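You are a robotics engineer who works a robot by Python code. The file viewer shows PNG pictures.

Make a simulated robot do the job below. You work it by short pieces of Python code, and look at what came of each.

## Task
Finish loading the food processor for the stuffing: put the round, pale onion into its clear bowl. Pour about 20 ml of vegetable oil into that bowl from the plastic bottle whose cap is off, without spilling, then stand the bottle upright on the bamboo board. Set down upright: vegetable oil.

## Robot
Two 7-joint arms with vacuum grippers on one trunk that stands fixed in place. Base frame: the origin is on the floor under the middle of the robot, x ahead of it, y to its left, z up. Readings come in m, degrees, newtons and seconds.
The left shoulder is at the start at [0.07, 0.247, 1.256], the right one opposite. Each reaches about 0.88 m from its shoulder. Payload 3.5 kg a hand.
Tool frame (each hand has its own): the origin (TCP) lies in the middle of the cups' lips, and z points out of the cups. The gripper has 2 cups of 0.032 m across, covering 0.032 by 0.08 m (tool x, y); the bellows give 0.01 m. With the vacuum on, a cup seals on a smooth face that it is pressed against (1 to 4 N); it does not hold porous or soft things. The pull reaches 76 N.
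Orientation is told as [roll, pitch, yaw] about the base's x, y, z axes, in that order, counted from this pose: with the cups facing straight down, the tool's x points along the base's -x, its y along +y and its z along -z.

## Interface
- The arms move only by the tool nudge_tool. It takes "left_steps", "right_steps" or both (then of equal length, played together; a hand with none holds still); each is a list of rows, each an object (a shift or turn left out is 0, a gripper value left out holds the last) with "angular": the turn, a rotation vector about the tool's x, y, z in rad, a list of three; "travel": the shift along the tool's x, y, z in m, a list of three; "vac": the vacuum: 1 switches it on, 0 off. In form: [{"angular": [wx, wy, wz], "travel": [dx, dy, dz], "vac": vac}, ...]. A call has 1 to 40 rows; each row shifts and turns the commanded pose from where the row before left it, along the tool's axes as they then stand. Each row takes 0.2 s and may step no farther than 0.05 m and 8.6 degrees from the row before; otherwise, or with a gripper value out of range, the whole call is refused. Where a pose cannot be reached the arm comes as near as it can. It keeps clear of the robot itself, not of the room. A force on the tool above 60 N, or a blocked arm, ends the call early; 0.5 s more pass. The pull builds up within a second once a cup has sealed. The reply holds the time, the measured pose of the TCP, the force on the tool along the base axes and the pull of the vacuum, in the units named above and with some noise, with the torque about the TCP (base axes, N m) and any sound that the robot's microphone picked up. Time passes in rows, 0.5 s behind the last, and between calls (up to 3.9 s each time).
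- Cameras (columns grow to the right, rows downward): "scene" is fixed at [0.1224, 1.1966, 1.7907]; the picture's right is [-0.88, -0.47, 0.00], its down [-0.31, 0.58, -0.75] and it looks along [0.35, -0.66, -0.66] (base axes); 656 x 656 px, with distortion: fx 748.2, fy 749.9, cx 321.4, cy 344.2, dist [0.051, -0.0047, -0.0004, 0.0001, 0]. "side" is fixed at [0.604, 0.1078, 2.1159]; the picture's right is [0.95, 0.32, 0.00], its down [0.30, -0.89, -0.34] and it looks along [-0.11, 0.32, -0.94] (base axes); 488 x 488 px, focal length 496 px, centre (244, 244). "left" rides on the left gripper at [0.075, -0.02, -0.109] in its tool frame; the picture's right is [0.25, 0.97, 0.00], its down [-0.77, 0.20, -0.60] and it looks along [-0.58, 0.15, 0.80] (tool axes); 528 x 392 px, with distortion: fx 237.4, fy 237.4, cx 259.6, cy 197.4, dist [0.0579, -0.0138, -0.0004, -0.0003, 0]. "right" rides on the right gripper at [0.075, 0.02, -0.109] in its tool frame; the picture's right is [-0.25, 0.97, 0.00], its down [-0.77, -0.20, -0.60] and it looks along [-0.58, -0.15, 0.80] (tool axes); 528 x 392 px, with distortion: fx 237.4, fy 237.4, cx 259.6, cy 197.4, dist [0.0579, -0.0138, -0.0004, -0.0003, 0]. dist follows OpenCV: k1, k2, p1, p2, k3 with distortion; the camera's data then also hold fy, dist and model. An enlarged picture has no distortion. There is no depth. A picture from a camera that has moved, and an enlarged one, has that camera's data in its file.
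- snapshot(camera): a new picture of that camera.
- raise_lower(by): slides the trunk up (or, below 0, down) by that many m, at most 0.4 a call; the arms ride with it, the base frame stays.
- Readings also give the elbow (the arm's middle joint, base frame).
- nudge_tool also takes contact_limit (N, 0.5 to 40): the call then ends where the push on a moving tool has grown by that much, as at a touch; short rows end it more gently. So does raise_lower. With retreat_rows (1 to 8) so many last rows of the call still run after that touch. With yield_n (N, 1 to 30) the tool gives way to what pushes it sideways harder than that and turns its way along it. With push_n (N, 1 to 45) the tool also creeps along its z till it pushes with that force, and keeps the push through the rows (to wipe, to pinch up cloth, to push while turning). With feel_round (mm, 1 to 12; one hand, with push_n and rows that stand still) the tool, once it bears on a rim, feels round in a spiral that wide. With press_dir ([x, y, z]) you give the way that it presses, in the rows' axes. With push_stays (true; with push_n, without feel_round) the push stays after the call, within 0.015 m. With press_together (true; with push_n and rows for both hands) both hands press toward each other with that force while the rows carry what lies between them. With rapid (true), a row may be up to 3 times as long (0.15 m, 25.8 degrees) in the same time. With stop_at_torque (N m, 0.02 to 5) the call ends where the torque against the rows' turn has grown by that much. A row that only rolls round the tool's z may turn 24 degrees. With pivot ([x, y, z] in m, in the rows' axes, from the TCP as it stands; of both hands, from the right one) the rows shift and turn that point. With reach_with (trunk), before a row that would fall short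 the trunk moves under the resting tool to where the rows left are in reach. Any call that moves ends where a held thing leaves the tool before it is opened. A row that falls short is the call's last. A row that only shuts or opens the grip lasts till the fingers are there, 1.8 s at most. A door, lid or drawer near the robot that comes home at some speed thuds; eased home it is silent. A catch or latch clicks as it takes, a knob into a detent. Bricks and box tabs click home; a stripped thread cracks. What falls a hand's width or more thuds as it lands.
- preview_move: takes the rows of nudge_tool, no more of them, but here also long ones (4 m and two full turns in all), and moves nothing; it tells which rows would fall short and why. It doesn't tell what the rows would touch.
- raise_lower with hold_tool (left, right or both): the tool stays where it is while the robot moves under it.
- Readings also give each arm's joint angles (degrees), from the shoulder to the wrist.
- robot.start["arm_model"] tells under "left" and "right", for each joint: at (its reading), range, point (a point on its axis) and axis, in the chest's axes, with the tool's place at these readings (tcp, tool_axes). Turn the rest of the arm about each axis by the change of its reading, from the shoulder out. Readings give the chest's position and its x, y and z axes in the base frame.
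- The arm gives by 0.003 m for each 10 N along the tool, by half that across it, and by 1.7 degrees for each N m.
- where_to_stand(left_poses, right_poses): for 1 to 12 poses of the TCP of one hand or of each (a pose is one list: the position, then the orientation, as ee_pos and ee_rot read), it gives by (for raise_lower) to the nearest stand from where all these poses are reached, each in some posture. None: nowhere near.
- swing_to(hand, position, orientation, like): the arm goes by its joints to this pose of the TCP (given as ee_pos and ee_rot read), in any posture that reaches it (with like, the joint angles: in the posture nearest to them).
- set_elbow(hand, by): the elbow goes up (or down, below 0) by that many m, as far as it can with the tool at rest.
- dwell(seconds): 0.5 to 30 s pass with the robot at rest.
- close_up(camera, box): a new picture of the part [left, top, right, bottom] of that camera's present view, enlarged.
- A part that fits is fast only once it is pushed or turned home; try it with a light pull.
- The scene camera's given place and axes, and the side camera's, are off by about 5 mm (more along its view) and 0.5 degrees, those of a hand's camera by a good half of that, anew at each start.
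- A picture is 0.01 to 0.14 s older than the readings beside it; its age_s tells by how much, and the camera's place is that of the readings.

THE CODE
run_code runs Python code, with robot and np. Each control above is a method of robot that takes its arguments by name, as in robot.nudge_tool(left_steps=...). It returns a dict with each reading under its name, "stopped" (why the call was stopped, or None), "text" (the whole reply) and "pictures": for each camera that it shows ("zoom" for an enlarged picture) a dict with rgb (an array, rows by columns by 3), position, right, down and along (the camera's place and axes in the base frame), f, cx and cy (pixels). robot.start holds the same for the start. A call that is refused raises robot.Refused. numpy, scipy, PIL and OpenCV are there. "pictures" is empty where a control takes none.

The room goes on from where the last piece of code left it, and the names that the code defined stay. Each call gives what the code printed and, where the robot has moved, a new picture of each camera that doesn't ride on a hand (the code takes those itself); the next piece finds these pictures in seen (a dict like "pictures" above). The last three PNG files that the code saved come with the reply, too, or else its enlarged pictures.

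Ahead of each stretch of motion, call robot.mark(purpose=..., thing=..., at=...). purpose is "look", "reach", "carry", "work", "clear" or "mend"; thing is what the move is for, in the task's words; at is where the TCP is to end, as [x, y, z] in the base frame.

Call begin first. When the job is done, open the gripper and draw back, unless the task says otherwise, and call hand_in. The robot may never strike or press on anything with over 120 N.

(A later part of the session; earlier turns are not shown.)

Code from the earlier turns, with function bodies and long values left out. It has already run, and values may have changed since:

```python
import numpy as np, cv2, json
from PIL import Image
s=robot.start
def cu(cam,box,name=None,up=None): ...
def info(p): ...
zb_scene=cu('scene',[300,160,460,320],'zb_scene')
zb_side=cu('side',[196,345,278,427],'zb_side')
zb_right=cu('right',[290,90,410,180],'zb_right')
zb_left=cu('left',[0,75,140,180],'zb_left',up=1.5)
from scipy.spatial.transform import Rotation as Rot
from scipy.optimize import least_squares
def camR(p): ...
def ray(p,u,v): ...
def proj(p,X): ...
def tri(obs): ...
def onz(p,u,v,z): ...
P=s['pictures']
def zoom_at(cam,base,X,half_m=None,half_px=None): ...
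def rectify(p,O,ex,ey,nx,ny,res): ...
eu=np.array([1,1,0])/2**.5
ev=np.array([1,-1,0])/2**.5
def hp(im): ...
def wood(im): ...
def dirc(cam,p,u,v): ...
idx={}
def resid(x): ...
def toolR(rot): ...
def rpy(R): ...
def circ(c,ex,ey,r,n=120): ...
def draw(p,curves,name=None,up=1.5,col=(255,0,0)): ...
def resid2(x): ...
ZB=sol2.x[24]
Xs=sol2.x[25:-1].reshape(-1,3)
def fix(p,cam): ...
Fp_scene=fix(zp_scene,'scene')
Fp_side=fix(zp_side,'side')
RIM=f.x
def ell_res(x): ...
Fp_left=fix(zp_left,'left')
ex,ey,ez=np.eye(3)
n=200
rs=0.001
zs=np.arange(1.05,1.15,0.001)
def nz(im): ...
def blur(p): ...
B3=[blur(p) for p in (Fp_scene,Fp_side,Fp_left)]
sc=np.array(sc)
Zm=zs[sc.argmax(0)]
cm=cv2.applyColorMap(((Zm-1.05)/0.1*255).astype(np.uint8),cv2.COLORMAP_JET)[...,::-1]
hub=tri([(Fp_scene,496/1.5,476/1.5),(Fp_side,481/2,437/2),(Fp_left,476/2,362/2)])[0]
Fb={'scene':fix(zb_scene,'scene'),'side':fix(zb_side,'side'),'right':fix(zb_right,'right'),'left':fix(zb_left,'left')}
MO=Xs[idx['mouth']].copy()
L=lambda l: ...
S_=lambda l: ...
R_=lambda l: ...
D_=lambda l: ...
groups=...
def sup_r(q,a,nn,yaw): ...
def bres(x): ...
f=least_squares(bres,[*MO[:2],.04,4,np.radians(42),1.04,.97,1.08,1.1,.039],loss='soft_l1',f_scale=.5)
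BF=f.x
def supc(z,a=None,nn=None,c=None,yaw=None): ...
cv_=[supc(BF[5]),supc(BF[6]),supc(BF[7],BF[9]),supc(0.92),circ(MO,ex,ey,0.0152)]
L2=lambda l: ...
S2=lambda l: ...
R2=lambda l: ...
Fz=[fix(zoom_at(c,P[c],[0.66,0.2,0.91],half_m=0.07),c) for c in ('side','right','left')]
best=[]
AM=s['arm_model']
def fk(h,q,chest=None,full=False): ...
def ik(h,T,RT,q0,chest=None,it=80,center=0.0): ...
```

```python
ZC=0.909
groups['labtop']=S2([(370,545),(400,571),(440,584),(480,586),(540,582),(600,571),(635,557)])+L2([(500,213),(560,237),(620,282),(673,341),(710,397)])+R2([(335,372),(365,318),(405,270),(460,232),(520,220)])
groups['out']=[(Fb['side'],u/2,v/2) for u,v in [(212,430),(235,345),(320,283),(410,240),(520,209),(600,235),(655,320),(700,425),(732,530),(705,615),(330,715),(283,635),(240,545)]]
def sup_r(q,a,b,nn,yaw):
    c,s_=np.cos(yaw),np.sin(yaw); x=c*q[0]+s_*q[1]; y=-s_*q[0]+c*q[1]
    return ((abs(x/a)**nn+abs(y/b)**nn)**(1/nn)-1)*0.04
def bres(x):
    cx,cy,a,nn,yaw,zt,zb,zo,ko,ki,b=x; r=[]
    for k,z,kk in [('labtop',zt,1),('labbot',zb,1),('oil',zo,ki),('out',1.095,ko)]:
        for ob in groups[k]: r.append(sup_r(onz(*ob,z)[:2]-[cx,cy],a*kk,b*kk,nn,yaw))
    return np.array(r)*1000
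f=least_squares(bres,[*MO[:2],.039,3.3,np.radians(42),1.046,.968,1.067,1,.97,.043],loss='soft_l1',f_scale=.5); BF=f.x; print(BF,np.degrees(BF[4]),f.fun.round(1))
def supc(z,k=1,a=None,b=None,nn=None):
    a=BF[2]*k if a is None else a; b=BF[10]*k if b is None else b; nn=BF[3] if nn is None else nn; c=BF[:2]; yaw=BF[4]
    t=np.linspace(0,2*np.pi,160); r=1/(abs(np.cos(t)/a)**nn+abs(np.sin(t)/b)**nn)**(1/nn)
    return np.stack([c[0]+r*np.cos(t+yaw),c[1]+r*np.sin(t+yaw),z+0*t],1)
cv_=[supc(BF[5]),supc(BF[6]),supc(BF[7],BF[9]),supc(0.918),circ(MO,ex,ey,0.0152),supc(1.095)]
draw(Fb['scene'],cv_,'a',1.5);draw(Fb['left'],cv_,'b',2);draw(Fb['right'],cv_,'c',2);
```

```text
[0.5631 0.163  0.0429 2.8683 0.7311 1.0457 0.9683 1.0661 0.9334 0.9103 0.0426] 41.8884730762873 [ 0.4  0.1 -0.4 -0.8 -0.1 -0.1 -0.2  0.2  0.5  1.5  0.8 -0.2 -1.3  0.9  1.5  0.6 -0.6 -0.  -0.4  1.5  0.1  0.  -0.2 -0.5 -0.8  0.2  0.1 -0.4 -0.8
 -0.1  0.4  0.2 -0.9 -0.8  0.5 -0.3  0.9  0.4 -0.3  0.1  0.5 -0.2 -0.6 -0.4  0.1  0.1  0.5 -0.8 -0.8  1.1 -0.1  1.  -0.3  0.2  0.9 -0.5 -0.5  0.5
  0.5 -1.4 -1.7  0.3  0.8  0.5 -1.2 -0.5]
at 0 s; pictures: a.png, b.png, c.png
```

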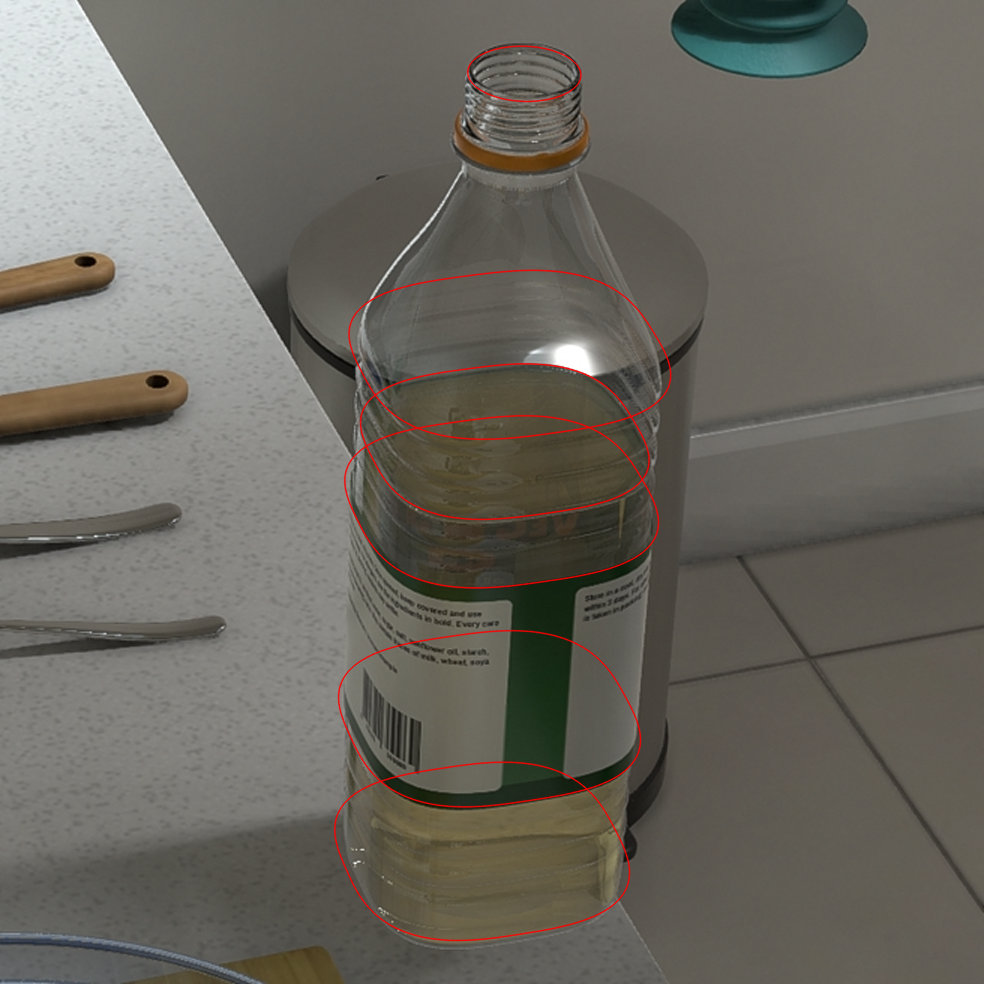

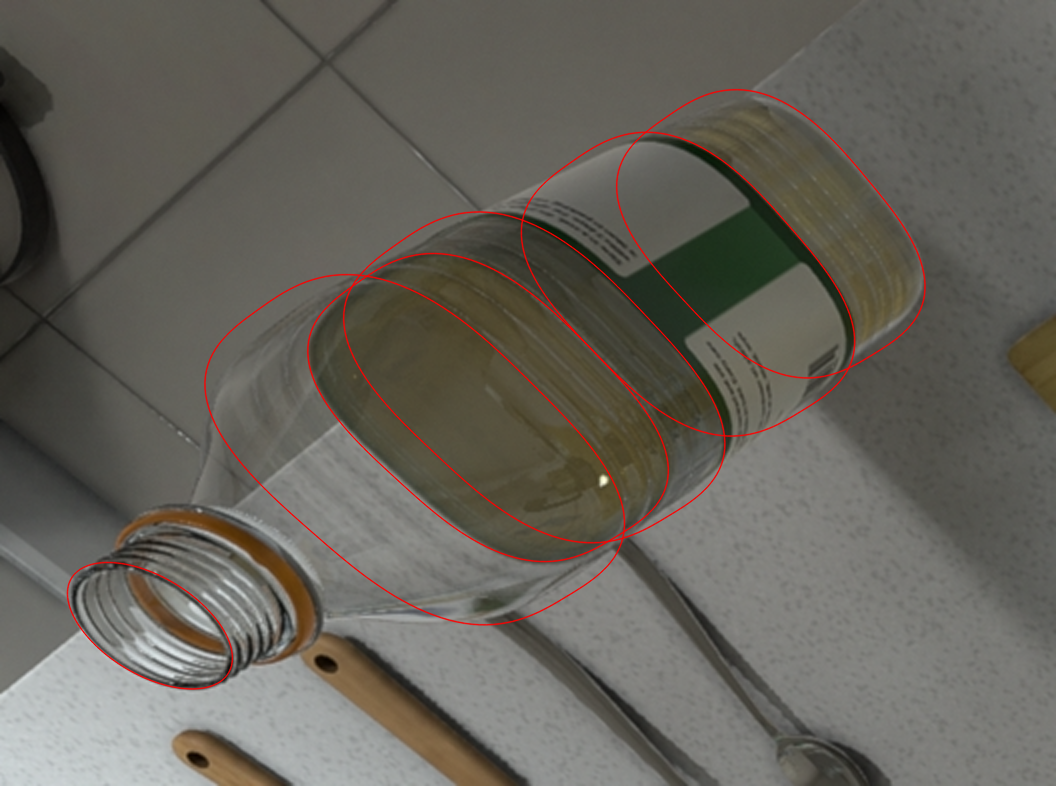

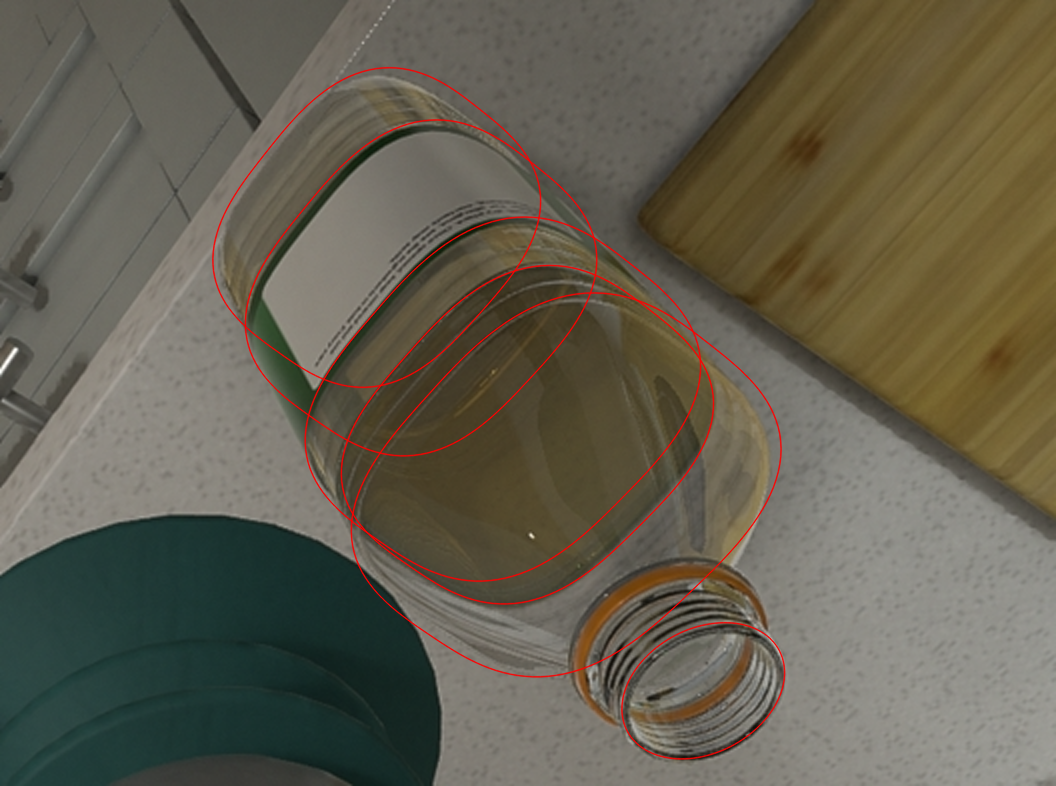

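```python
from scipy.interpolate import CubicSpline, PchipInterpolator
from scipy.spatial.transform import RotationSpline, Slerp
D=lambda az:np.array([np.cos(np.radians(az)),np.sin(np.radians(az)),0.])
RV=lambda ax,deg:Rot.from_rotvec(np.array(ax,float)/np.linalg.norm(ax)*np.radians(deg)).as_matrix()
RDOWN=np.diag([-1.,1,-1])
def tilted(az,tilt,yaw=0): return RV(D(az-90),tilt)@RV(ez,yaw)@RDOWN
def path(wps,step=0.035,ang=6.5,ramp=3,end_ramp=None):
    Ts=np.array([w[0] for w in wps]); Rs=Rot.from_matrix([w[1] for w in wps])
    d=np.hypot(np.linalg.norm(np.diff(Ts,axis=0),axis=1)/step,np.degrees((Rs[:-1].inv()*Rs[1:]).magnitude())/ang)
    u=np.r_[0,np.cumsum(d)]; cs=PchipInterpolator(u,Ts); rsp=RotationSpline(u,Rs)
    uu=np.linspace(0,u[-1],600); TT=cs(uu); RR=rsp(uu)
    c=np.r_[0,np.cumsum(np.maximum(np.linalg.norm(np.diff(TT,axis=0),axis=1)/step,np.degrees((RR[:-1].inv()*RR[1:]).magnitude())/ang))]
    er=ramp if end_ramp is None else end_ramp; n=1
    while True:
        k=np.arange(n); v=np.minimum(1,np.minimum((k+1)/(ramp+1),(n-k)/(er+1)))
        if v.sum()>=c[-1]: break
        n+=1
    us=np.interp(np.cumsum(v)/v.sum()*c[-1],c,uu)
    return list(zip(cs(us),rsp(us).as_matrix()))
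def rows(start,poses):
    T,R=start; out=[]
    for T2,R2 in poses:
        out.append({'travel':(R.T@(T2-T)).tolist(),'angular':Rot.from_matrix(R.T@R2).as_rotvec().tolist()}); T,R=T2,R2
    return out
def pose(r,h='left'): return np.array(r[h+'_ee_pos']),toolR(r[h+'_ee_rot'])
C=np.array([0.471,0.612,0]); ZR=RIM[2]; BOT=np.array([0.5631,0.163,ZC])
def d_cyl(X,c,r,z1):
    a=np.linalg.norm(X[:,:2]-c[:2],axis=1)-r; b=X[:,2]-z1
    return np.where((a>0)&(b>0),np.hypot(a,b),np.maximum(a,b))
def obst(X,bottle=BOT):
    o={'bowl':d_cyl(X,C,0.106,ZR),'handle':np.minimum(d_cyl(X,C+0.115*ev,0.028,1.16),d_cyl(X,C+0.14*ev,0.028,1.155)),'panel':d_cyl(X,C-0.07*eu,0.07,1.02)}
    a=0.45-X@eu; b=X[:,2]-ZB; o['counter']=np.where((a>0)&(b>0),np.hypot(a,b),np.maximum(a,b))
    if bottle is not None: o['bottle']=np.minimum(d_cyl(X,bottle,0.047,1.12),d_cyl(X,bottle,0.022,1.183))
    return o
def spheres(q,chest=None,h='left'):
    T,R,pj,ax=fk(h,q,chest,True); X=[];r=[];nm=[]
    for n_,a,b,rr in [('upper',pj[1],pj[3],.06),('fore',pj[3],pj[4],.055),('wrist',pj[4],pj[5],.055),('flange',pj[5],T-0.125*R[:,2],.045),('body',T-0.12*R[:,2],T-0.085*R[:,2],.045)]:
        for t in np.linspace(0,1,7): X.append(a+(b-a)*t); r.append(rr); nm.append(n_)
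    X.append(T+R@[.085,-.023,-.125]); r.append(.028); nm.append('cam')
    for sg in (1,-1): X.append(T+R@[0,.024*sg,-.012]); r.append(.018); nm.append('cup')
    return np.array(X),np.array(r),nm
def check(poses,q,chest=None,bottle=BOT,verbose=4,center=6):
    worst={}
    for i,(T,R) in enumerate(poses):
        q,e=ik('left',T,R,q,chest,center=center); X,r,nm=spheres(q,chest)
        for k,d in obst(X,bottle).items():
            j=(d-r).argmin()
            if k not in worst or (d-r)[j]<worst[k][0]: worst[k]=(round((d-r)[j],3).item(),nm[j],i)
        if verbose and (i%verbose==0 or i==len(poses)-1 or e>1e-3): print(i,T.round(3),q.round(0),'err',round(e,4),'elbow',fk('left',q,chest,True)[2][3].round(2))
    print(worst); return q
ONC=np.array([0.720,0.4956,0.958])
Rg=tilted(52,40,0)
Tg=ONC-0.032*Rg[:,2]-0.024*Rg[:,1]
st=pose(s)
p1=path([st,(np.array([0.58,0.42,1.28]),tilted(52,20)),(Tg-0.10*Rg[:,2]+[0,0,0.03],tilted(52,38)),(Tg-0.045*Rg[:,2],Rg)])
q1=check(p1+[(Tg,Rg)],s['left_joint angles'])
pv=robot.preview_move(left_steps=rows(st,p1)); print(pv)
print(Tg,Rg,len(p1))
```

```text
0 [0.372 0.496 1.412] [169.   2. -58.  87. -63. -80.   5.] err 0.0 elbow [0.16 0.28 1.6 ]
4 [0.467 0.457 1.372] [159.  -5. -53.  88. -55. -66.   4.] err 0.0 elbow [0.21 0.24 1.58]
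8 [0.569 0.422 1.292] [146. -13. -49.  88. -43. -47.   4.] err 0.0 elbow [0.28 0.19 1.54]
12 [0.635 0.411 1.176] [132. -20. -45.  92. -27. -25.   5.] err 0.0 elbow [0.34 0.15 1.47]
16 [0.68  0.414 1.049] [117. -18. -37.  87.  -9. -12.   9.] err 0.0 elbow [0.39 0.15 1.39]
20 [0.71  0.459 0.97 ] [105.  -8. -33.  73.  -1. -11.   6.] err 0.0 elbow [0.42 0.21 1.33]
{'bowl': (0.12, 'cam', 20), 'handle': (0.067, 'cup', 13), 'panel': (0.143, 'cam', 20), 'counter': (0.02, 'cup', 20), 'bottle': (0.056, 'fore', 19)}
{'stopped': None, 'text': "left hand would fall short: row 11 (row 11: the arm would meet the robot's body; short by 0.032 m and 3.0 degrees; another posture of the arm reaches the last pose; with reach_with the robot looks for a place from which the rows are in reach)", 'left hand would fall short': "row 11 (row 11: the arm would meet the robot's body; short by 0.032 m and 3.0 degrees; another posture of the arm reaches the last pose; with reach_with the robot looks for a place from which the rows are in reach)", 'pictures': {}}
[0.7101 0.4589 0.9704] [[-0.9113 -0.1135  0.3957]
 [ 0.1135  0.8547  0.5065]
 [-0.3957  0.5065 -0.766 ]] 20
at 0 s; pictures: scene, side
```

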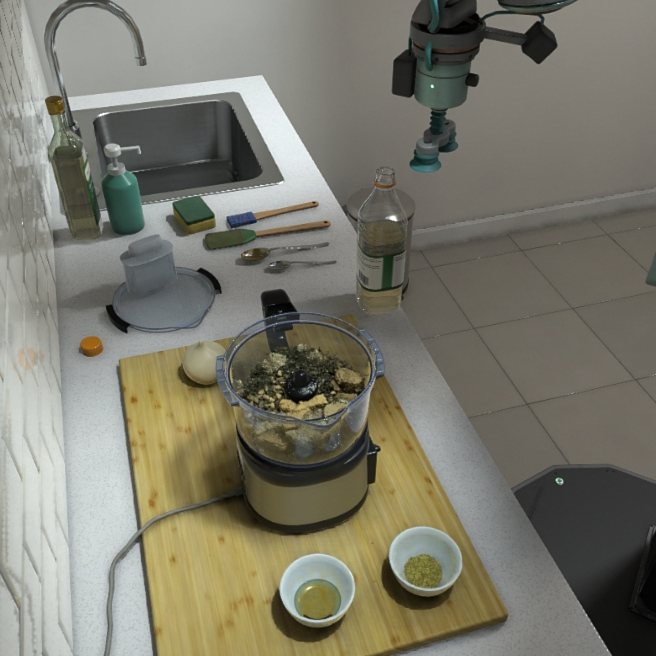

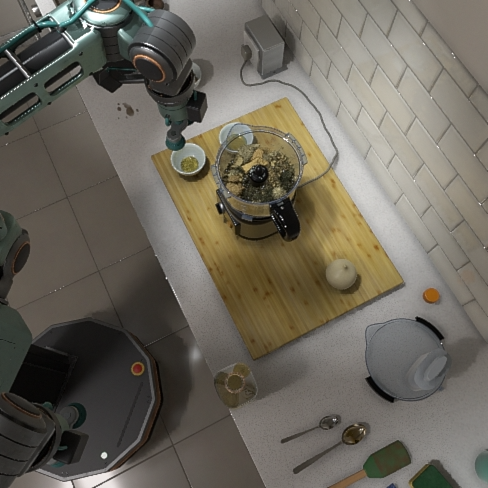

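```python
rg=np.array(AM['left']['range'])
def sols(T,R,n=60,bottle=BOT,chest=None,show=True):
    rng=np.random.default_rng(0); out=[]
    for i in range(n):
        q,e=ik('left',T,R,rng.uniform(rg[:,0],rg[:,1]),chest,it=50)
        if e<3e-4 and all(np.abs(q-o).max()>15 for o in out): out.append(q)
    out.sort(key=lambda q:q[2])
    if show:
      for q in out:
        X,r,nm=spheres(q,chest); m=np.array([x!='cup' for x in nm]); w={k:round((d-r)[m].min(),2).item() for k,d in obst(X,bottle).items()}
        print('  ',q.round(0),'elbow',fk('left',q,chest,True)[2][3].round(2),'margin',np.minimum(q-rg[:,0],rg[:,1]-q).min().round(0),min(w.items(),key=lambda x:x[1]))
    return out
def bR(az,pitch=0,up=1):
    z=D(az); y=ez*up; R=np.stack([np.cross(y,z),y,z],1); return RV(D(az+90),pitch)@R
print('onion');sols(Tg,Rg,40)
print('bowl');sols(C+0.026*D(60)+[0,0,1.175],tilted(52,5,-20),40)
for az in (42,-48):
    print('bottle',az); sols(BOT-0.041*D(az)+[0,0,0.098],bR(az),40)
for az in (45,80):
    print('pour',az); sols(C-0.224*D(az)+[0,0,1.203],bR(az,70),40,None)
```

```text
onion
   [  60.  -11. -142.   60.  -67.   32.   76.] elbow [0.39 0.2  1.1 ] margin 5.0 ('bottle', 0.0)
   [108.  -4. -25.  72.   6. -11.  -1.] elbow [0.42 0.23 1.34] margin 19.0 ('counter', 0.06)
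   [110.   6.  -6.  71.  24.  -8. -17.] elbow [0.41 0.29 1.35] margin 29.0 ('counter', 0.06)
   [108.  19.  20.  67.  44.   2. -36.] elbow [0.4  0.36 1.33] margin 40.0 ('counter', 0.06)
   [ 91.  35.  72.  60.  66.  30. -66.] elbow [0.38 0.43 1.25] margin 18.0 ('counter', 0.06)
   [ 79.  37. 100.  58.  71.  47. -79.] elbow [0.37 0.44 1.2 ] margin 13.0 ('bowl', 0.04)
   [ 72.  37. 116.  58.  72.  56. -87.] elbow [0.36 0.44 1.18] margin 12.0 ('bowl', 0.03)
bowl
   [121.  16. -82.  67. -82. -31. -14.] elbow [0.36 0.37 1.42] margin 2.0 ('bowl', 0.05)
   [147.  24. -39.  82.  -7. -53. -59.] elbow [0.26 0.41 1.51] margin 23.0 ('bowl', 0.05)
   [150.  27. -32.  82.   9. -53. -68.] elbow [0.25 0.43 1.51] margin 20.0 ('bowl', 0.05)
   [ 146.   53.   22.   67.   82.  -31. -111.] elbow [0.22 0.53 1.43] margin 2.0 ('bowl', 0.05)
bottle 42
bottle -48
   [ 88.  52.  31. 111. -59.   0. 161.] elbow [0.3  0.52 1.22] margin 11.0 ('counter', 0.02)
   [ 78.  60.  49. 112. -46.  -3. 157.] elbow [0.26 0.54 1.19] margin 15.0 ('counter', 0.02)
   [ 52.  65.  86. 113. -28.  -6. 151.] elbow [0.21 0.56 1.14] margin 21.0 ('counter', 0.02)
   [ 23.  61. 126. 114.  -9.  -8. 144.] elbow [0.16 0.55 1.08] margin 21.0 ('counter', 0.02)
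   [ 13.  56. 141. 114.   1.  -8. 141.] elbow [0.14 0.53 1.05] margin 6.0 ('counter', 0.02)
pour 45
   [131. -23. -99. 142. -68. -22. -86.] elbow [0.32 0.14 1.48] margin 0.0 ('bowl', 0.14)
   [148. -23. -80. 142. -49. -21. -86.] elbow [0.26 0.14 1.54] margin 0.0 ('bowl', 0.14)
pour 80
   [167.   9.  -1. 123.  34. -34. -35.] elbow [0.18 0.3  1.59] margin 3.0 ('bowl', 0.14)
   [156.  39.  36. 120.  82. -25. -44.] elbow [0.21 0.46 1.51] margin 2.0 ('bowl', 0.14)
at 0 s; pictures: none, as the robot has not moved
```

```python
for az,up in ((42,-1),(-48,-1)):
    print('bottle',az,up); sols(BOT-0.041*D(az)+[0,0,0.098],bR(az,0,up),40)
HG=0.098; HM=0.273; A=0.041
def pourpose(taz,paz,th,lip,up=1,mouth_t=None):
    R=RV(D(paz+90),th)@bR(taz,0,up); m=np.array([0,up*(HM-HG),A]) if mouth_t is None else mouth_t
    low=RV(D(paz+90),th)@D(paz)
    return lip-0.015*low-R@m,R
for taz,paz,up in ((0,90,1),(-15,75,1),(20,85,1),(35,80,1),(60,80,1),(0,90,-1),(-15,75,-1),(35,80,-1),(80,80,-1)):
    print('pour',taz,paz,up); sols(*pourpose(taz,paz,70,C-0.04*D(paz)+[0,0,1.21],up),30,None)
```

```text
bottle 42 -1
bottle -48 -1
   [ 93.  47.  21. 110. -67.   3. -17.] elbow [0.32 0.5  1.24] margin 17.0 ('counter', 0.02)
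   [ 83.  57.  41. 112. -51.  -2. -21.] elbow [0.28 0.54 1.21] margin 32.0 ('counter', 0.02)
   [ 60.  64.  75. 113. -33.  -6. -27.] elbow [0.22 0.56 1.16] margin 31.0 ('counter', 0.02)
   [ 44.  65.  97. 113. -23.  -7. -31.] elbow [0.2  0.56 1.13] margin 31.0 ('counter', 0.02)
   [ 25.  62. 123. 114. -11.  -8. -35.] elbow [0.17 0.55 1.09] margin 24.0 ('counter', 0.02)
   [ 13.  56. 142. 114.   2.  -8. -39.] elbow [0.14 0.53 1.05] margin 5.0 ('counter', 0.02)
pour 0 90 1
pour -15 75 1
pour 20 85 1
pour 35 80 1
pour 60 80 1
   [169.  51.  31. 136.  74.  -9. -38.] elbow [0.14 0.51 1.49] margin 1.0 ('bowl', 0.14)
pour 0 90 -1
pour -15 75 -1
pour 35 80 -1
pour 80 80 -1
   [167.  10.   0. 123.  36. -34. 144.] elbow [0.18 0.31 1.59] margin 3.0 ('bowl', 0.14)
   [158.  37.  32. 120.  78. -27. 137.] elbow [0.2  0.45 1.52] margin 6.0 ('bowl', 0.14)
at 0 s; pictures: none, as the robot has not moved
```

```python
import time
_m={h:(np.array(AM[h]['point']),np.array(AM[h]['axis'])/np.linalg.norm(AM[h]['axis'],axis=1)[:,None],np.array(AM[h]['at']),np.array(AM[h]['tcp']),Rot.from_matrix(np.array(AM[h]['tool_axes']).T).as_matrix()) for h in AM}
_K={h:[np.array([[0,-a[2],a[1]],[a[2],0,-a[0]],[-a[1],a[0],0]]) for a in _m[h][1]] for h in AM}; _K2={h:[k@k for k in _K[h]] for h in AM}; I3=np.eye(3); CH0=np.array([0,0,1.256])
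def fk(h,q,chest=None,full=False):
    p,a,at,tcp,ta=_m[h]; th=np.radians(np.asarray(q)-at); sn,cs=np.sin(th),1-np.cos(th)
    R=I3; t=np.array(CH0 if chest is None else chest,float); pj=np.empty((7,3)); ax=np.empty((7,3))
    for i in range(7):
        pj[i]=R@p[i]+t; ax[i]=R@a[i]; R=R@(I3+sn[i]*_K[h][i]+cs[i]*_K2[h][i]); t=pj[i]-R@p[i]
    return (R@tcp+t,R@ta,pj,ax) if full else (R@tcp+t,R@ta)
def best(T,R,chest,n=14):
    o=sols(T,R,n,None,chest,False)
    if not o: return None
    m=[np.minimum(q-rg[:,0],rg[:,1]-q).min() for q in o]; return int(max(m)),o[int(np.argmax(m))].round(0)
t0=time.time()
for dz in (0.085,-0.15):
    ch=CH0+[0,0,dz]; print('dz',dz)
    for az in (42,-48): print(' grasp',az,best(BOT-0.041*D(az)+[0,0,0.098],bR(az),ch))
    for taz,paz in ((-48,42),(-30,60),(0,90),(0,45),(25,70),(45,90),(60,60),(75,75),(90,90),(100,100),(70,90)):
        print(' pour',taz,paz,best(*pourpose(taz,paz,70,C-0.04*D(paz)+[0,0,1.21]),ch))
print(time.time()-t0)
PL=lambda T,R:[*map(float,T),*map(float,rpy(R))]
for nme,ps in {'g42':[(BOT-0.041*D(42)+[0,0,0.098],bR(42))],'g-48':[(BOT-0.041*D(-48)+[0,0,0.098],bR(-48))],'p85':[pourpose(85,85,70,C-0.04*D(85)+[0,0,1.21])],'roll0':[pourpose(0,90,70,C-0.04*D(90)+[0,0,1.21])]}.items():
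    print(nme,robot.where_to_stand(left_poses=[PL(*p) for p in ps])['text'])
```

```text
dz 0.085
 grasp 42 None
 grasp -48 (18, array([ 55.,  56.,  68., 100., -44., -11., 153.]))
 pour -48 42 (29, array([  68.,  117.,   59.,  109.,  -43.,  -61., -120.]))
 pour -30 60 (17, array([  61.,  116.,   59.,  127.,  -44.,  -31., -132.]))
 pour 0 90 (3, array([ 127.,   99.,   -3.,  141.,  -61.,   20., -159.]))
 pour 0 45 (7, array([ 150.,   32.,  -85.,  137.,  -77.,  -18., -122.]))
 pour 25 70 None
 pour 45 90 None
 pour 60 60 (0, array([170.,  36.,   5., 142.,  53.,  -7., -53.]))
 pour 75 75 (13, array([155.,  35.,  20., 131.,  62., -14., -37.]))
 pour 90 90 (19, array([151.,   1.,  -9., 118.,  19., -29., -17.]))
 pour 100 100 (25, array([145.,  13.,   7., 105.,  44., -34., -19.]))
 pour 70 90 (11, array([155.,  34.,  17., 132.,  54.,   2., -22.]))
dz -0.15
 grasp 42 None
 grasp -48 (10, array([ 37.,  70., 133., 127.,   2.,   3., 162.]))
 pour -48 42 (12, array([ 64., 135.,  98., 117., -38., -61., -87.]))
 pour -30 60 None
 pour 0 90 None
 pour 0 45 None
 pour 25 70 (2, array([168., -18., -82., 136., -71., -20., -57.]))
 pour 45 90 None
 pour 60 60 None
 pour 75 75 None
 pour 90 90 (0, array([163.,  16.,  20.,  90.,  84., -51., -63.]))
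 pour 100 100 (0, array([155.,   8.,  11.,  77.,  83., -59., -63.]))
 pour 70 90 None
3.0171966552734375
g42 by: None
g-48 by: 0.0
p85 by: 0.0
roll0 by: -0.3
at 0 s; pictures: scene, side
```

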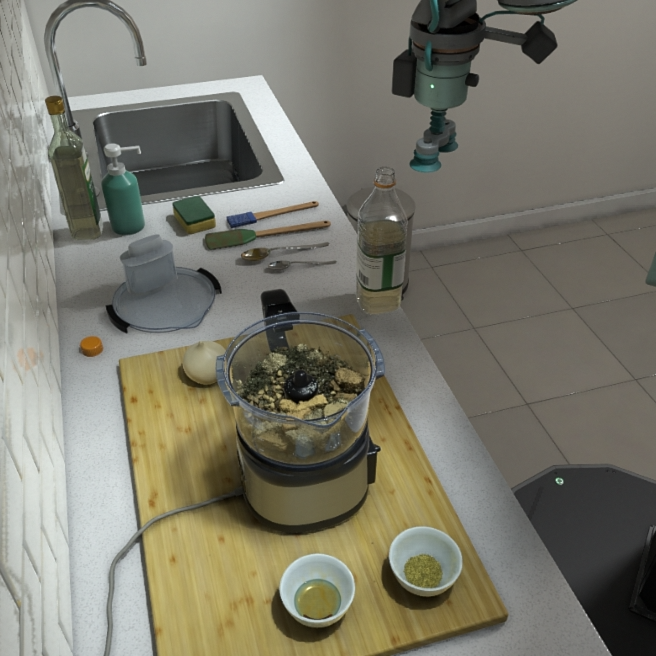

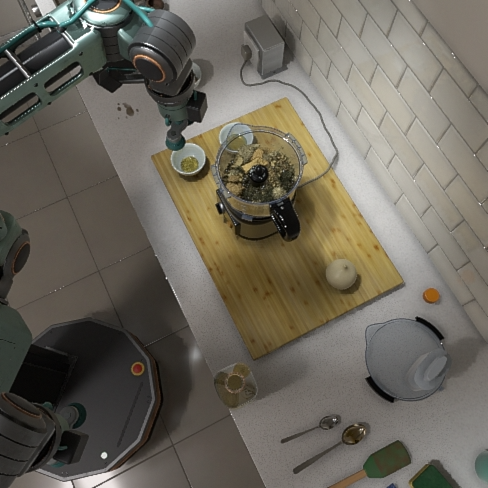

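```python
# outer profile: height above base, half width, exponent
PROF=np.array([[0,0.034,3],[0.004,0.038,3],[0.012,0.0408,3],[0.183,0.0408,3],[0.195,0.0395,2.85],[0.207,0.0355,2.6],[0.222,0.027,2.3],[0.237,0.0185,2.05],[0.246,0.0152,2],[0.273,0.0152,2]])
def prof(h): return np.interp(h,PROF[:,0],PROF[:,1]),np.interp(h,PROF[:,0],PROF[:,2])
cv_=[supc(ZC+h,a=prof(h)[0],b=prof(h)[0],nn=prof(h)[1]) for h in (0.0,0.012,0.183,0.195,0.207,0.222,0.237,0.246)]
draw(Fb['scene'],cv_,'a',1.5);draw(Fb['left'],cv_,'b',2)
def build(wall=0.0017):
    g=np.arange(-0.0415,0.042,0.001); hh=np.arange(0.0035,0.273,0.001)
    X,Y,Hh=np.meshgrid(g,g,hh,indexing='ij'); a,nn=prof(Hh)
    m=(np.abs(X)**nn+np.abs(Y)**nn)**(1/nn)<a-wall
    V=np.stack([X[m],Y[m],Hh[m]],1); return V+np.random.default_rng(0).uniform(-.0005,.0005,V.shape)
VOX=build()
V0=(VOX[:,2]<1.0663-ZC).sum()/1000; print('V0',V0,'cap',len(VOX)/1000,'area ml/mm',((VOX[:,2]<0.157)&(VOX[:,2]>0.147)).sum()/1e4)
def vhold(th):
    t=np.radians(th); return ((VOX[:,2]-0.273)*np.cos(t)-(VOX[:,0]-0.0135)*np.sin(t)<0).sum()/1000
print([(th,round(vhold(th))) for th in range(60,82,2)])
```

```text
V0 829.953 cap 1172.408 area ml/mm 5.404
[(60, 1145), (62, 1136), (64, 1124), (66, 1110), (68, 1092), (70, 1070), (72, 1043), (74, 1009), (76, 964), (78, 903), (80, 821)]
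at 0 s; pictures: a.png, b.png
```

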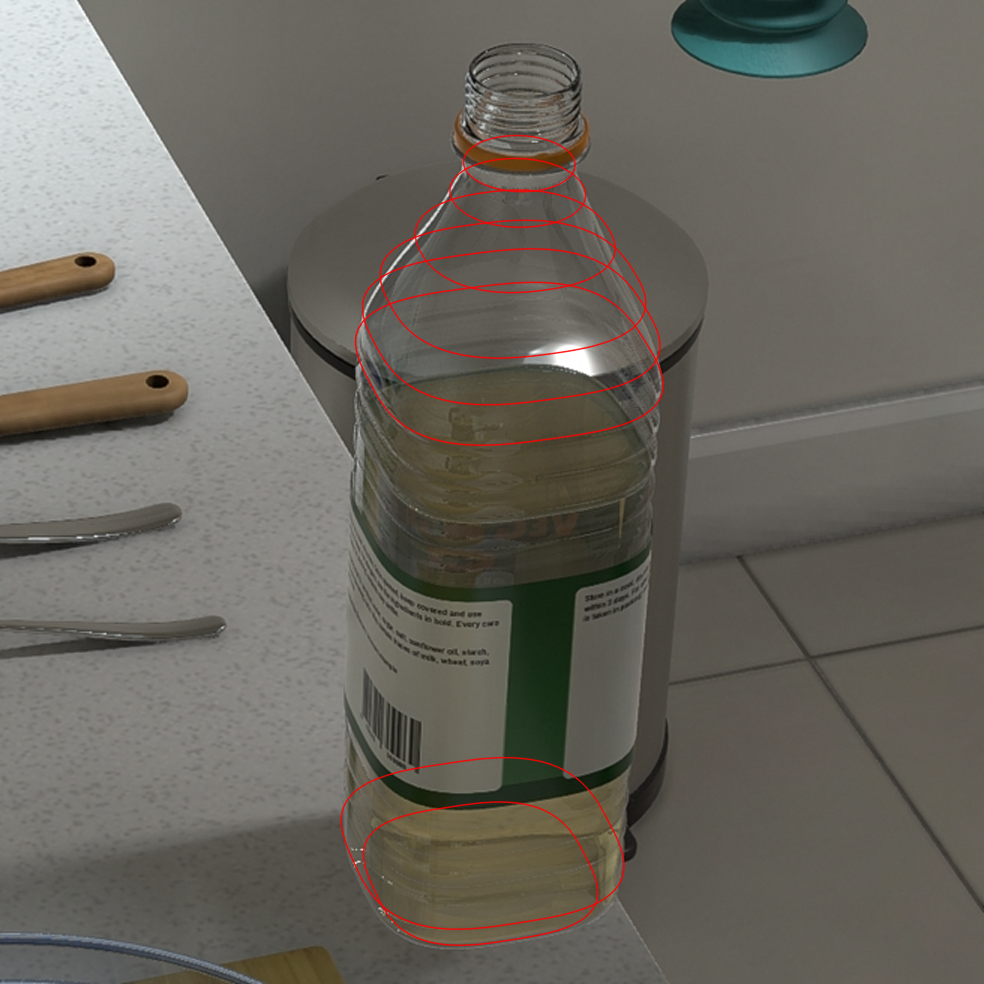

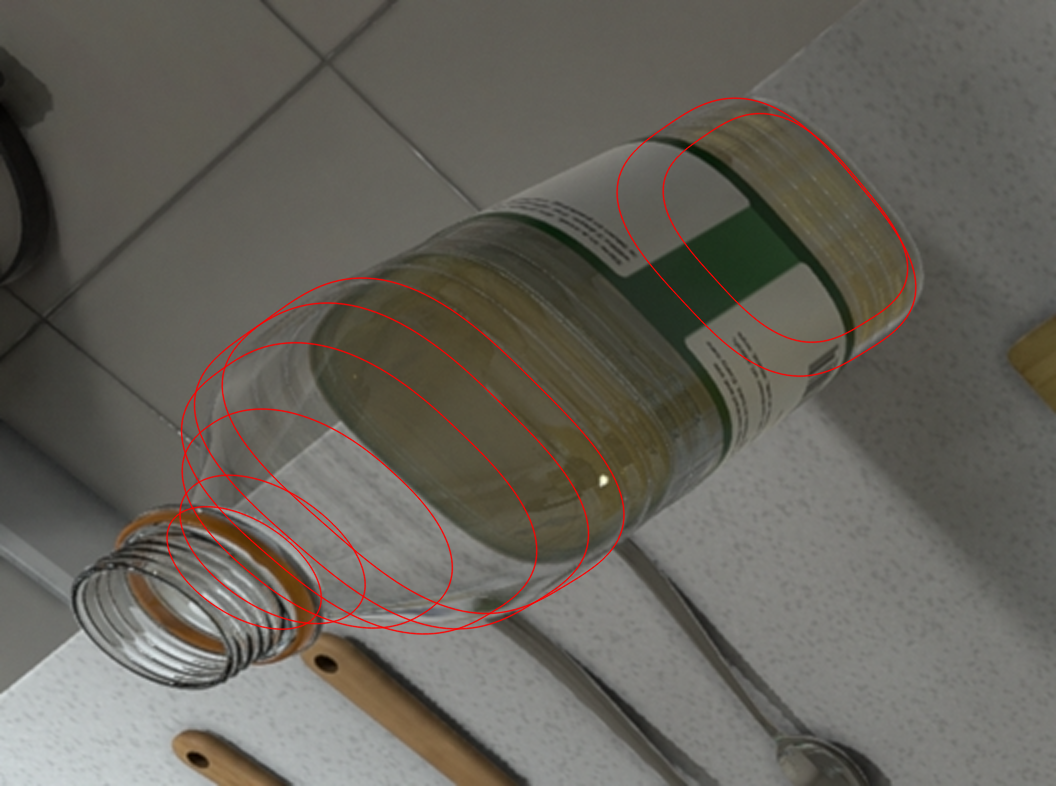

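```python
PROF=np.array([[0,0.036,3],[0.004,0.039,3],[0.010,0.0408,3],[0.181,0.0408,3],[0.19,0.0393,2.9],[0.2,0.0352,2.7],[0.222,0.0242,2.3],[0.237,0.017,2.05],[0.243,0.0152,2],[0.273,0.0152,2]])
VOX=build(); V0=(VOX[:,2]<1.0663-ZC).sum()/1000; print(V0,[(th,round(vhold(th))) for th in range(76,83)])
bp=[]
for h in np.r_[np.arange(0,0.18,0.03),np.arange(0.18,0.274,0.008)]:
    a,nn=prof(h); a=max(a,0.019 if 0.24<h<0.26 else 0); t=np.linspace(0,2*np.pi,24,endpoint=False); r=a/(abs(np.cos(t))**nn+abs(np.sin(t))**nn)**(1/nn)
    bp+=list(np.stack([r*np.cos(t),0*t-(h-HG),A+r*np.sin(t)],1))
BP=np.array(bp)   # bottle surface in the tool frame (tool y down)
def bcheck(poses):
    w={}
    for i,(T,R) in enumerate(poses):
        for k,d in obst(T+BP@R.T,None).items():
            if k not in w or d.min()<w[k][0]: w[k]=(round(d.min(),3).item(),i)
    print('bottle',w)
def wp(w,az,pitch): R=bR(az,pitch,-1); return np.array(w)+0.19*R[:,2],R
G=(BOT-A*D(-48)+[0,0,HG],bR(-48,0,-1))
for dz,paz in ((0.085,80),(0.0,85)):
    ch=CH0+[0,0,dz]
    Pp=pourpose(paz,paz,80,C-0.042*D(paz)+[0,0,1.207],-1); print('wrist',Pp[0]-0.19*Pp[1][:,2])
    wps=[(G[0]+[0,0,0.085],G[1]),wp([0.39,0.33,1.20],-20,12),wp([0.39,0.31,1.32],25,38),pourpose(paz-8,paz-8,66,C-0.05*D(paz-8)+[0,0,1.245],-1),Pp]
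    pb=path(wps,step=0.025,ang=5); print(len(pb))
    check(pb,[83,57,41,112,-51,-2,-21],ch,None,verbose=3); bcheck(pb)
```

```text
831.797 [(76, 952), (77, 925), (78, 892), (79, 854), (80, 810), (81, 764), (82, 717)]
wrist [0.4264 0.3588 1.4189]
34
0 [0.538 0.197 1.095] [ 83.  58.  42. 113. -50.  -1. -21.] err 0.0 elbow [0.27 0.54 1.29]
3 [0.553 0.224 1.125] [ 89.  63.  44. 119. -43.  12. -21.] err 0.0 elbow [0.25 0.56 1.32]
6 [0.564 0.259 1.156] [ 96.  68.  46. 126. -32.  30. -16.] err 0.0 elbow [0.22 0.57 1.34]
9 [0.562 0.296 1.174] [105.  72.  48. 131. -13.  47.  -2.] err 0.0 elbow [0.2  0.58 1.36]
12 [0.551 0.334 1.187] [118.  70.  51. 134.  30.  55.  39.] err 0.0 elbow [0.21 0.57 1.39]
15 [0.537 0.363 1.197] [127.  58.  50. 134.  67.  48.  84.] err 0.0 elbow [0.25 0.54 1.45]
18 [0.519 0.376 1.205] [134.  46.  44. 133.  78.  34. 110.] err 0.0 elbow [0.27 0.49 1.51]
21 [0.483 0.382 1.212] [141.  37.  37. 134.  79.  19. 127.] err 0.0 elbow [0.27 0.45 1.56]
24 [0.437 0.387 1.217] [148.  33.  31. 137.  75.   4. 139.] err 0.0 elbow [0.25 0.43 1.59]
27 [0.403 0.39  1.222] [156.  34.  27. 137.  70.  -9. 144.] err 0.0 elbow [0.22 0.44 1.61]
30 [0.411 0.391 1.229] [159.  38.  23. 129.  66. -20. 140.] err 0.0 elbow [0.2  0.46 1.6 ]
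33 [0.432 0.391 1.232] [158.  39.  22. 121.  63. -26. 138.] err 0.0 elbow [0.2  0.46 1.59]
{'bowl': (0.06, 'fore', 0), 'handle': (0.119, 'cup', 17), 'panel': (0.083, 'fore', 0), 'counter': (0.113, 'wrist', 0)}
bottle {'bowl': (0.012, 33), 'handle': (0.048, 20), 'panel': (0.127, 20), 'counter': (0.068, 0)}
wrist [0.4486 0.3559 1.4189]
35
0 [0.538 0.197 1.095] [ 98.  65.  41. 122. -39.   3. -18.] err 0.0 elbow [0.24 0.56 1.26]
3 [0.553 0.224 1.125] [105.  69.  43. 127. -29.  16. -13.] err 0.0 elbow [0.22 0.57 1.27]
6 [0.564 0.259 1.156] [115.  73.  46. 132. -12.  33.  -2.] err 0.0 elbow [0.19 0.58 1.29]
9 [0.561 0.296 1.174] [126.  73.  50. 135.  18.  44.  23.] err 0.0 elbow [0.19 0.58 1.32]
12 [0.551 0.335 1.187] [135.  66.  53. 135.  53.  43.  59.] err 0.0 elbow [0.2  0.56 1.36]
15 [0.536 0.364 1.197] [141.  57.  52. 133.  73.  33.  85.] err 0.0 elbow [0.22 0.53 1.41]
18 [0.521 0.375 1.205] [146.  47.  47. 131.  80.  21. 103.] err 0.0 elbow [0.23 0.49 1.46]
21 [0.493 0.378 1.211] [152.  38.  41. 130.  81.   7. 118.] err 0.0 elbow [0.23 0.45 1.51]
24 [0.458 0.381 1.216] [157.  31.  36. 130.  79.  -7. 129.] err 0.0 elbow [0.22 0.42 1.54]
27 [0.428 0.383 1.221] [162.  30.  31. 128.  76. -20. 136.] err 0.0 elbow [0.19 0.41 1.55]
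30 [0.421 0.386 1.227] [165.  32.  26. 122.  73. -31. 137.] err 0.0 elbow [0.18 0.42 1.55]
33 [0.448 0.389 1.231] [163.  33.  23. 112.  69. -39. 134.] err 0.0 elbow [0.19 0.43 1.54]
34 [0.451 0.389 1.232] [163.  32.  23. 111.  68. -40. 134.] err 0.0 elbow [0.19 0.43 1.54]
{'bowl': (0.057, 'fore', 0), 'handle': (0.119, 'cup', 17), 'panel': (0.079, 'fore', 0), 'counter': (0.112, 'fore', 0)}
bottle {'bowl': (0.012, 34), 'handle': (0.049, 34), 'panel': (0.13, 18), 'counter': (0.068, 0)}
at 0 s; pictures: none, as the robot has not moved
```

```python
Tpre=Tg-0.06*Rg[:,2]
for seed in ([112,6,-6,80,24,-8,-17],[112,20,20,76,44,2,-36]):
    qp,e=ik('left',Tpre,Rg,seed); print(qp.round(1),e)
    q0=np.array(s['left_joint angles'])
    for t in np.linspace(0,1,9):
        q=q0+(qp-q0)*t; X,r,nm=spheres(q); T,R,pj,_=fk('left',q,None,True)
        print(T.round(3),pj[3].round(2),{k:(round((d-r).min(),3).item(),nm[(d-r).argmin()]) for k,d in obst(X).items() if k!='panel'})
print(tri([(Fp_scene,365/1.5,42/1.5),(Fp_side,745/2,895/2)]),C+0.155*ev)
```

```text
[119.2   3.1  -4.7  82.5  26.   -6.8 -14.5] 1.1334480756872006e-06
[0.364 0.499 1.414] [0.15 0.29 1.6 ] {'bowl': (0.248, 'cup'), 'handle': (0.293, 'cup'), 'counter': (0.338, 'upper'), 'bottle': (0.407, 'cup')}
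[0.44  0.488 1.376] [0.19 0.29 1.59] {'bowl': (0.207, 'cup'), 'handle': (0.226, 'cup'), 'counter': (0.338, 'upper'), 'bottle': (0.348, 'cup')}
[0.508 0.479 1.33 ] [0.23 0.28 1.57] {'bowl': (0.162, 'cup'), 'handle': (0.166, 'cup'), 'counter': (0.338, 'upper'), 'bottle': (0.299, 'cup')}
[0.567 0.47  1.278] [0.27 0.28 1.55] {'bowl': (0.119, 'cup'), 'handle': (0.114, 'cup'), 'counter': (0.338, 'upper'), 'bottle': (0.263, 'cup')}
[0.614 0.463 1.224] [0.3  0.28 1.53] {'bowl': (0.093, 'cup'), 'handle': (0.068, 'cup'), 'counter': (0.285, 'cup'), 'bottle': (0.239, 'cup')}
[0.649 0.455 1.168] [0.33 0.28 1.5 ] {'bowl': (0.097, 'cup'), 'handle': (0.043, 'cup'), 'counter': (0.227, 'cup'), 'bottle': (0.198, 'cam')}
[0.672 0.447 1.114] [0.36 0.27 1.47] {'bowl': (0.11, 'body'), 'handle': (0.052, 'body'), 'counter': (0.17, 'cup'), 'bottle': (0.158, 'cam')}
[0.684 0.439 1.063] [0.38 0.27 1.44] {'bowl': (0.126, 'cam'), 'handle': (0.065, 'body'), 'counter': (0.116, 'cup'), 'bottle': (0.111, 'fore')}
[0.686 0.428 1.016] [0.4  0.27 1.4 ] {'bowl': (0.138, 'cam'), 'handle': (0.079, 'body'), 'counter': (0.066, 'cup'), 'bottle': (0.058, 'fore')}
[116.6  18.8  20.8  79.1  48.7   2.9 -31.9] 4.875828226364771e-07
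[0.364 0.499 1.414] [0.15 0.29 1.6 ] {'bowl': (0.248, 'cup'), 'handle': (0.293, 'cup'), 'counter': (0.338, 'upper'), 'bottle': (0.407, 'cup')}
[0.456 0.485 1.366] [0.2  0.3  1.59] {'bowl': (0.196, 'cup'), 'handle': (0.21, 'cup'), 'counter': (0.338, 'upper'), 'bottle': (0.336, 'cup')}
[0.536 0.471 1.31 ] [0.24 0.31 1.57] {'bowl': (0.143, 'cup'), 'handle': (0.144, 'cup'), 'counter': (0.338, 'upper'), 'bottle': (0.28, 'cup')}
[0.6   0.457 1.252] [0.27 0.31 1.54] {'bowl': (0.108, 'cup'), 'handle': (0.091, 'cup'), 'counter': (0.316, 'cup'), 'bottle': (0.244, 'cup')}
[0.648 0.445 1.193] [0.3  0.32 1.52] {'bowl': (0.108, 'cup'), 'handle': (0.059, 'cup'), 'counter': (0.256, 'cup'), 'bottle': (0.22, 'cup')}
[0.68  0.436 1.138] [0.33 0.33 1.49] {'bowl': (0.112, 'cam'), 'handle': (0.065, 'body'), 'counter': (0.198, 'cup'), 'bottle': (0.178, 'cam')}
[0.696 0.43  1.089] [0.36 0.34 1.45] {'bowl': (0.122, 'cam'), 'handle': (0.067, 'body'), 'counter': (0.146, 'cup'), 'bottle': (0.142, 'cam')}
[0.697 0.428 1.048] [0.37 0.34 1.42] {'bowl': (0.134, 'cam'), 'handle': (0.076, 'body'), 'counter': (0.101, 'cup'), 'bottle': (0.103, 'fore')}
[0.686 0.428 1.016] [0.39 0.35 1.38] {'bowl': (0.138, 'cam'), 'handle': (0.079, 'body'), 'counter': (0.066, 'cup'), 'bottle': (0.063, 'fore')}
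(array([0.5878, 0.4857, 1.1475]), [np.float64(1.3), np.float64(1.3)]) [0.5806 0.5024 0.    ]
at 0 s; pictures: none, as the robot has not moved
```

```python
_ob=obst
def obst(X,bottle=BOT):
    o=_ob(X,bottle); o['handle']=np.minimum(o['handle'],d_cyl(X,C+0.155*D(-47),0.024,1.152)); return o
def show(r,h='left'):
    print('t',r['time_s'],'stopped',r['stopped'],'| pos',r[h+'_ee_pos'],'rot',r[h+'_ee_rot'],'F',r[h+'_contact_force'],'M',r[h+'_wrist_torque'],'pull',r[h+'_pull'],'\n  q',r[h+'_joint angles'],'elbow',r[h+'_elbow'],'chest',r['chest position'])
    ex_=[k for k in r if k not in s]
    for k in ex_: print('  ',k,r[k])
Rg=tilted(49,40,0); Tg=ONC-0.032*Rg[:,2]-0.024*Rg[:,1]
Tv=np.array([0.68,0.425,1.15]); Rv=tilted(49,33,0)
qv,e=ik('left',Tv,Rv,[133,13,5,82,25,-25,-20]); print(qv.round(1),e)
for t in np.linspace(0,1,6):
    q=q0+(qv-q0)*t; X,r,nm=spheres(q); print(fk('left',q)[0].round(3),min((d-r).min() for d in obst(X).values()).round(3))
robot.mark(purpose='reach',thing='onion',at=Tg.tolist())
r=robot.swing_to(hand='left',position=Tv.tolist(),orientation=rpy(Rv).tolist(),like=qv.tolist()); print(r['text'])
hl=fix(robot.snapshot(camera='left')['pictures']['left'],'left')
draw(hl,[circ(ONC,ex,ey,0.037)],'a',2)
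zo2=fix(zoom_at('left',hl,ONC,half_m=0.06),'left'); draw(zo2,[circ(ONC,ex,ey,0.037),Xs[idx['tip']][None]],'b',2);
```

```text
[135.3   7.9  -0.8  82.8  28.7 -23.  -25.5] 2.6649066247646717e-07
[0.364 0.499 1.414] 0.248
[0.467 0.483 1.366] 0.197
[0.553 0.467 1.31 ] 0.146
[0.618 0.451 1.252] 0.098
[0.66  0.438 1.197] 0.071
[0.68  0.425 1.15 ] 0.072
time_s: 2.4
left_ee_pos: [0.6813, 0.4248, 1.1506]
left_ee_rot: [25.8, -21.0, -4.9]
left_contact_force: [-0.9, 0.2, 0.1]
left_wrist_torque: [0.03, -0.02, 0.02]
left_pull: 0.1
left_joint angles: [135.4, 8.1, -0.4, 82.6, 29.2, -23.1, -25.8]
left_elbow: [0.3424, 0.2951, 1.4857]
right_ee_pos: [0.3868, 0.0176, 1.4286]
right_ee_rot: [0.0, 0.0, 0.1]
right_contact_force: [0.0, 0.0, 0.6]
right_wrist_torque: [-0.04, 0.0, 0.0]
right_pull: 0.2
right_joint angles: [169.7, -9.5, 51.0, 77.2, 65.1, -87.7, -13.6]
right_elbow: [0.1495, -0.1617, 1.5947]
trunk travel left (down, up): [-0.751, 0.089]
chest position: [-0.0011, -0.0004, 1.2554]
chest axes: [[1.0, 0.0, 0.0], [0.0, 1.0, -0.0003], [0.0, 0.0003, 1.0]]
at 2 s; pictures: scene, side, a.png, b.png
```

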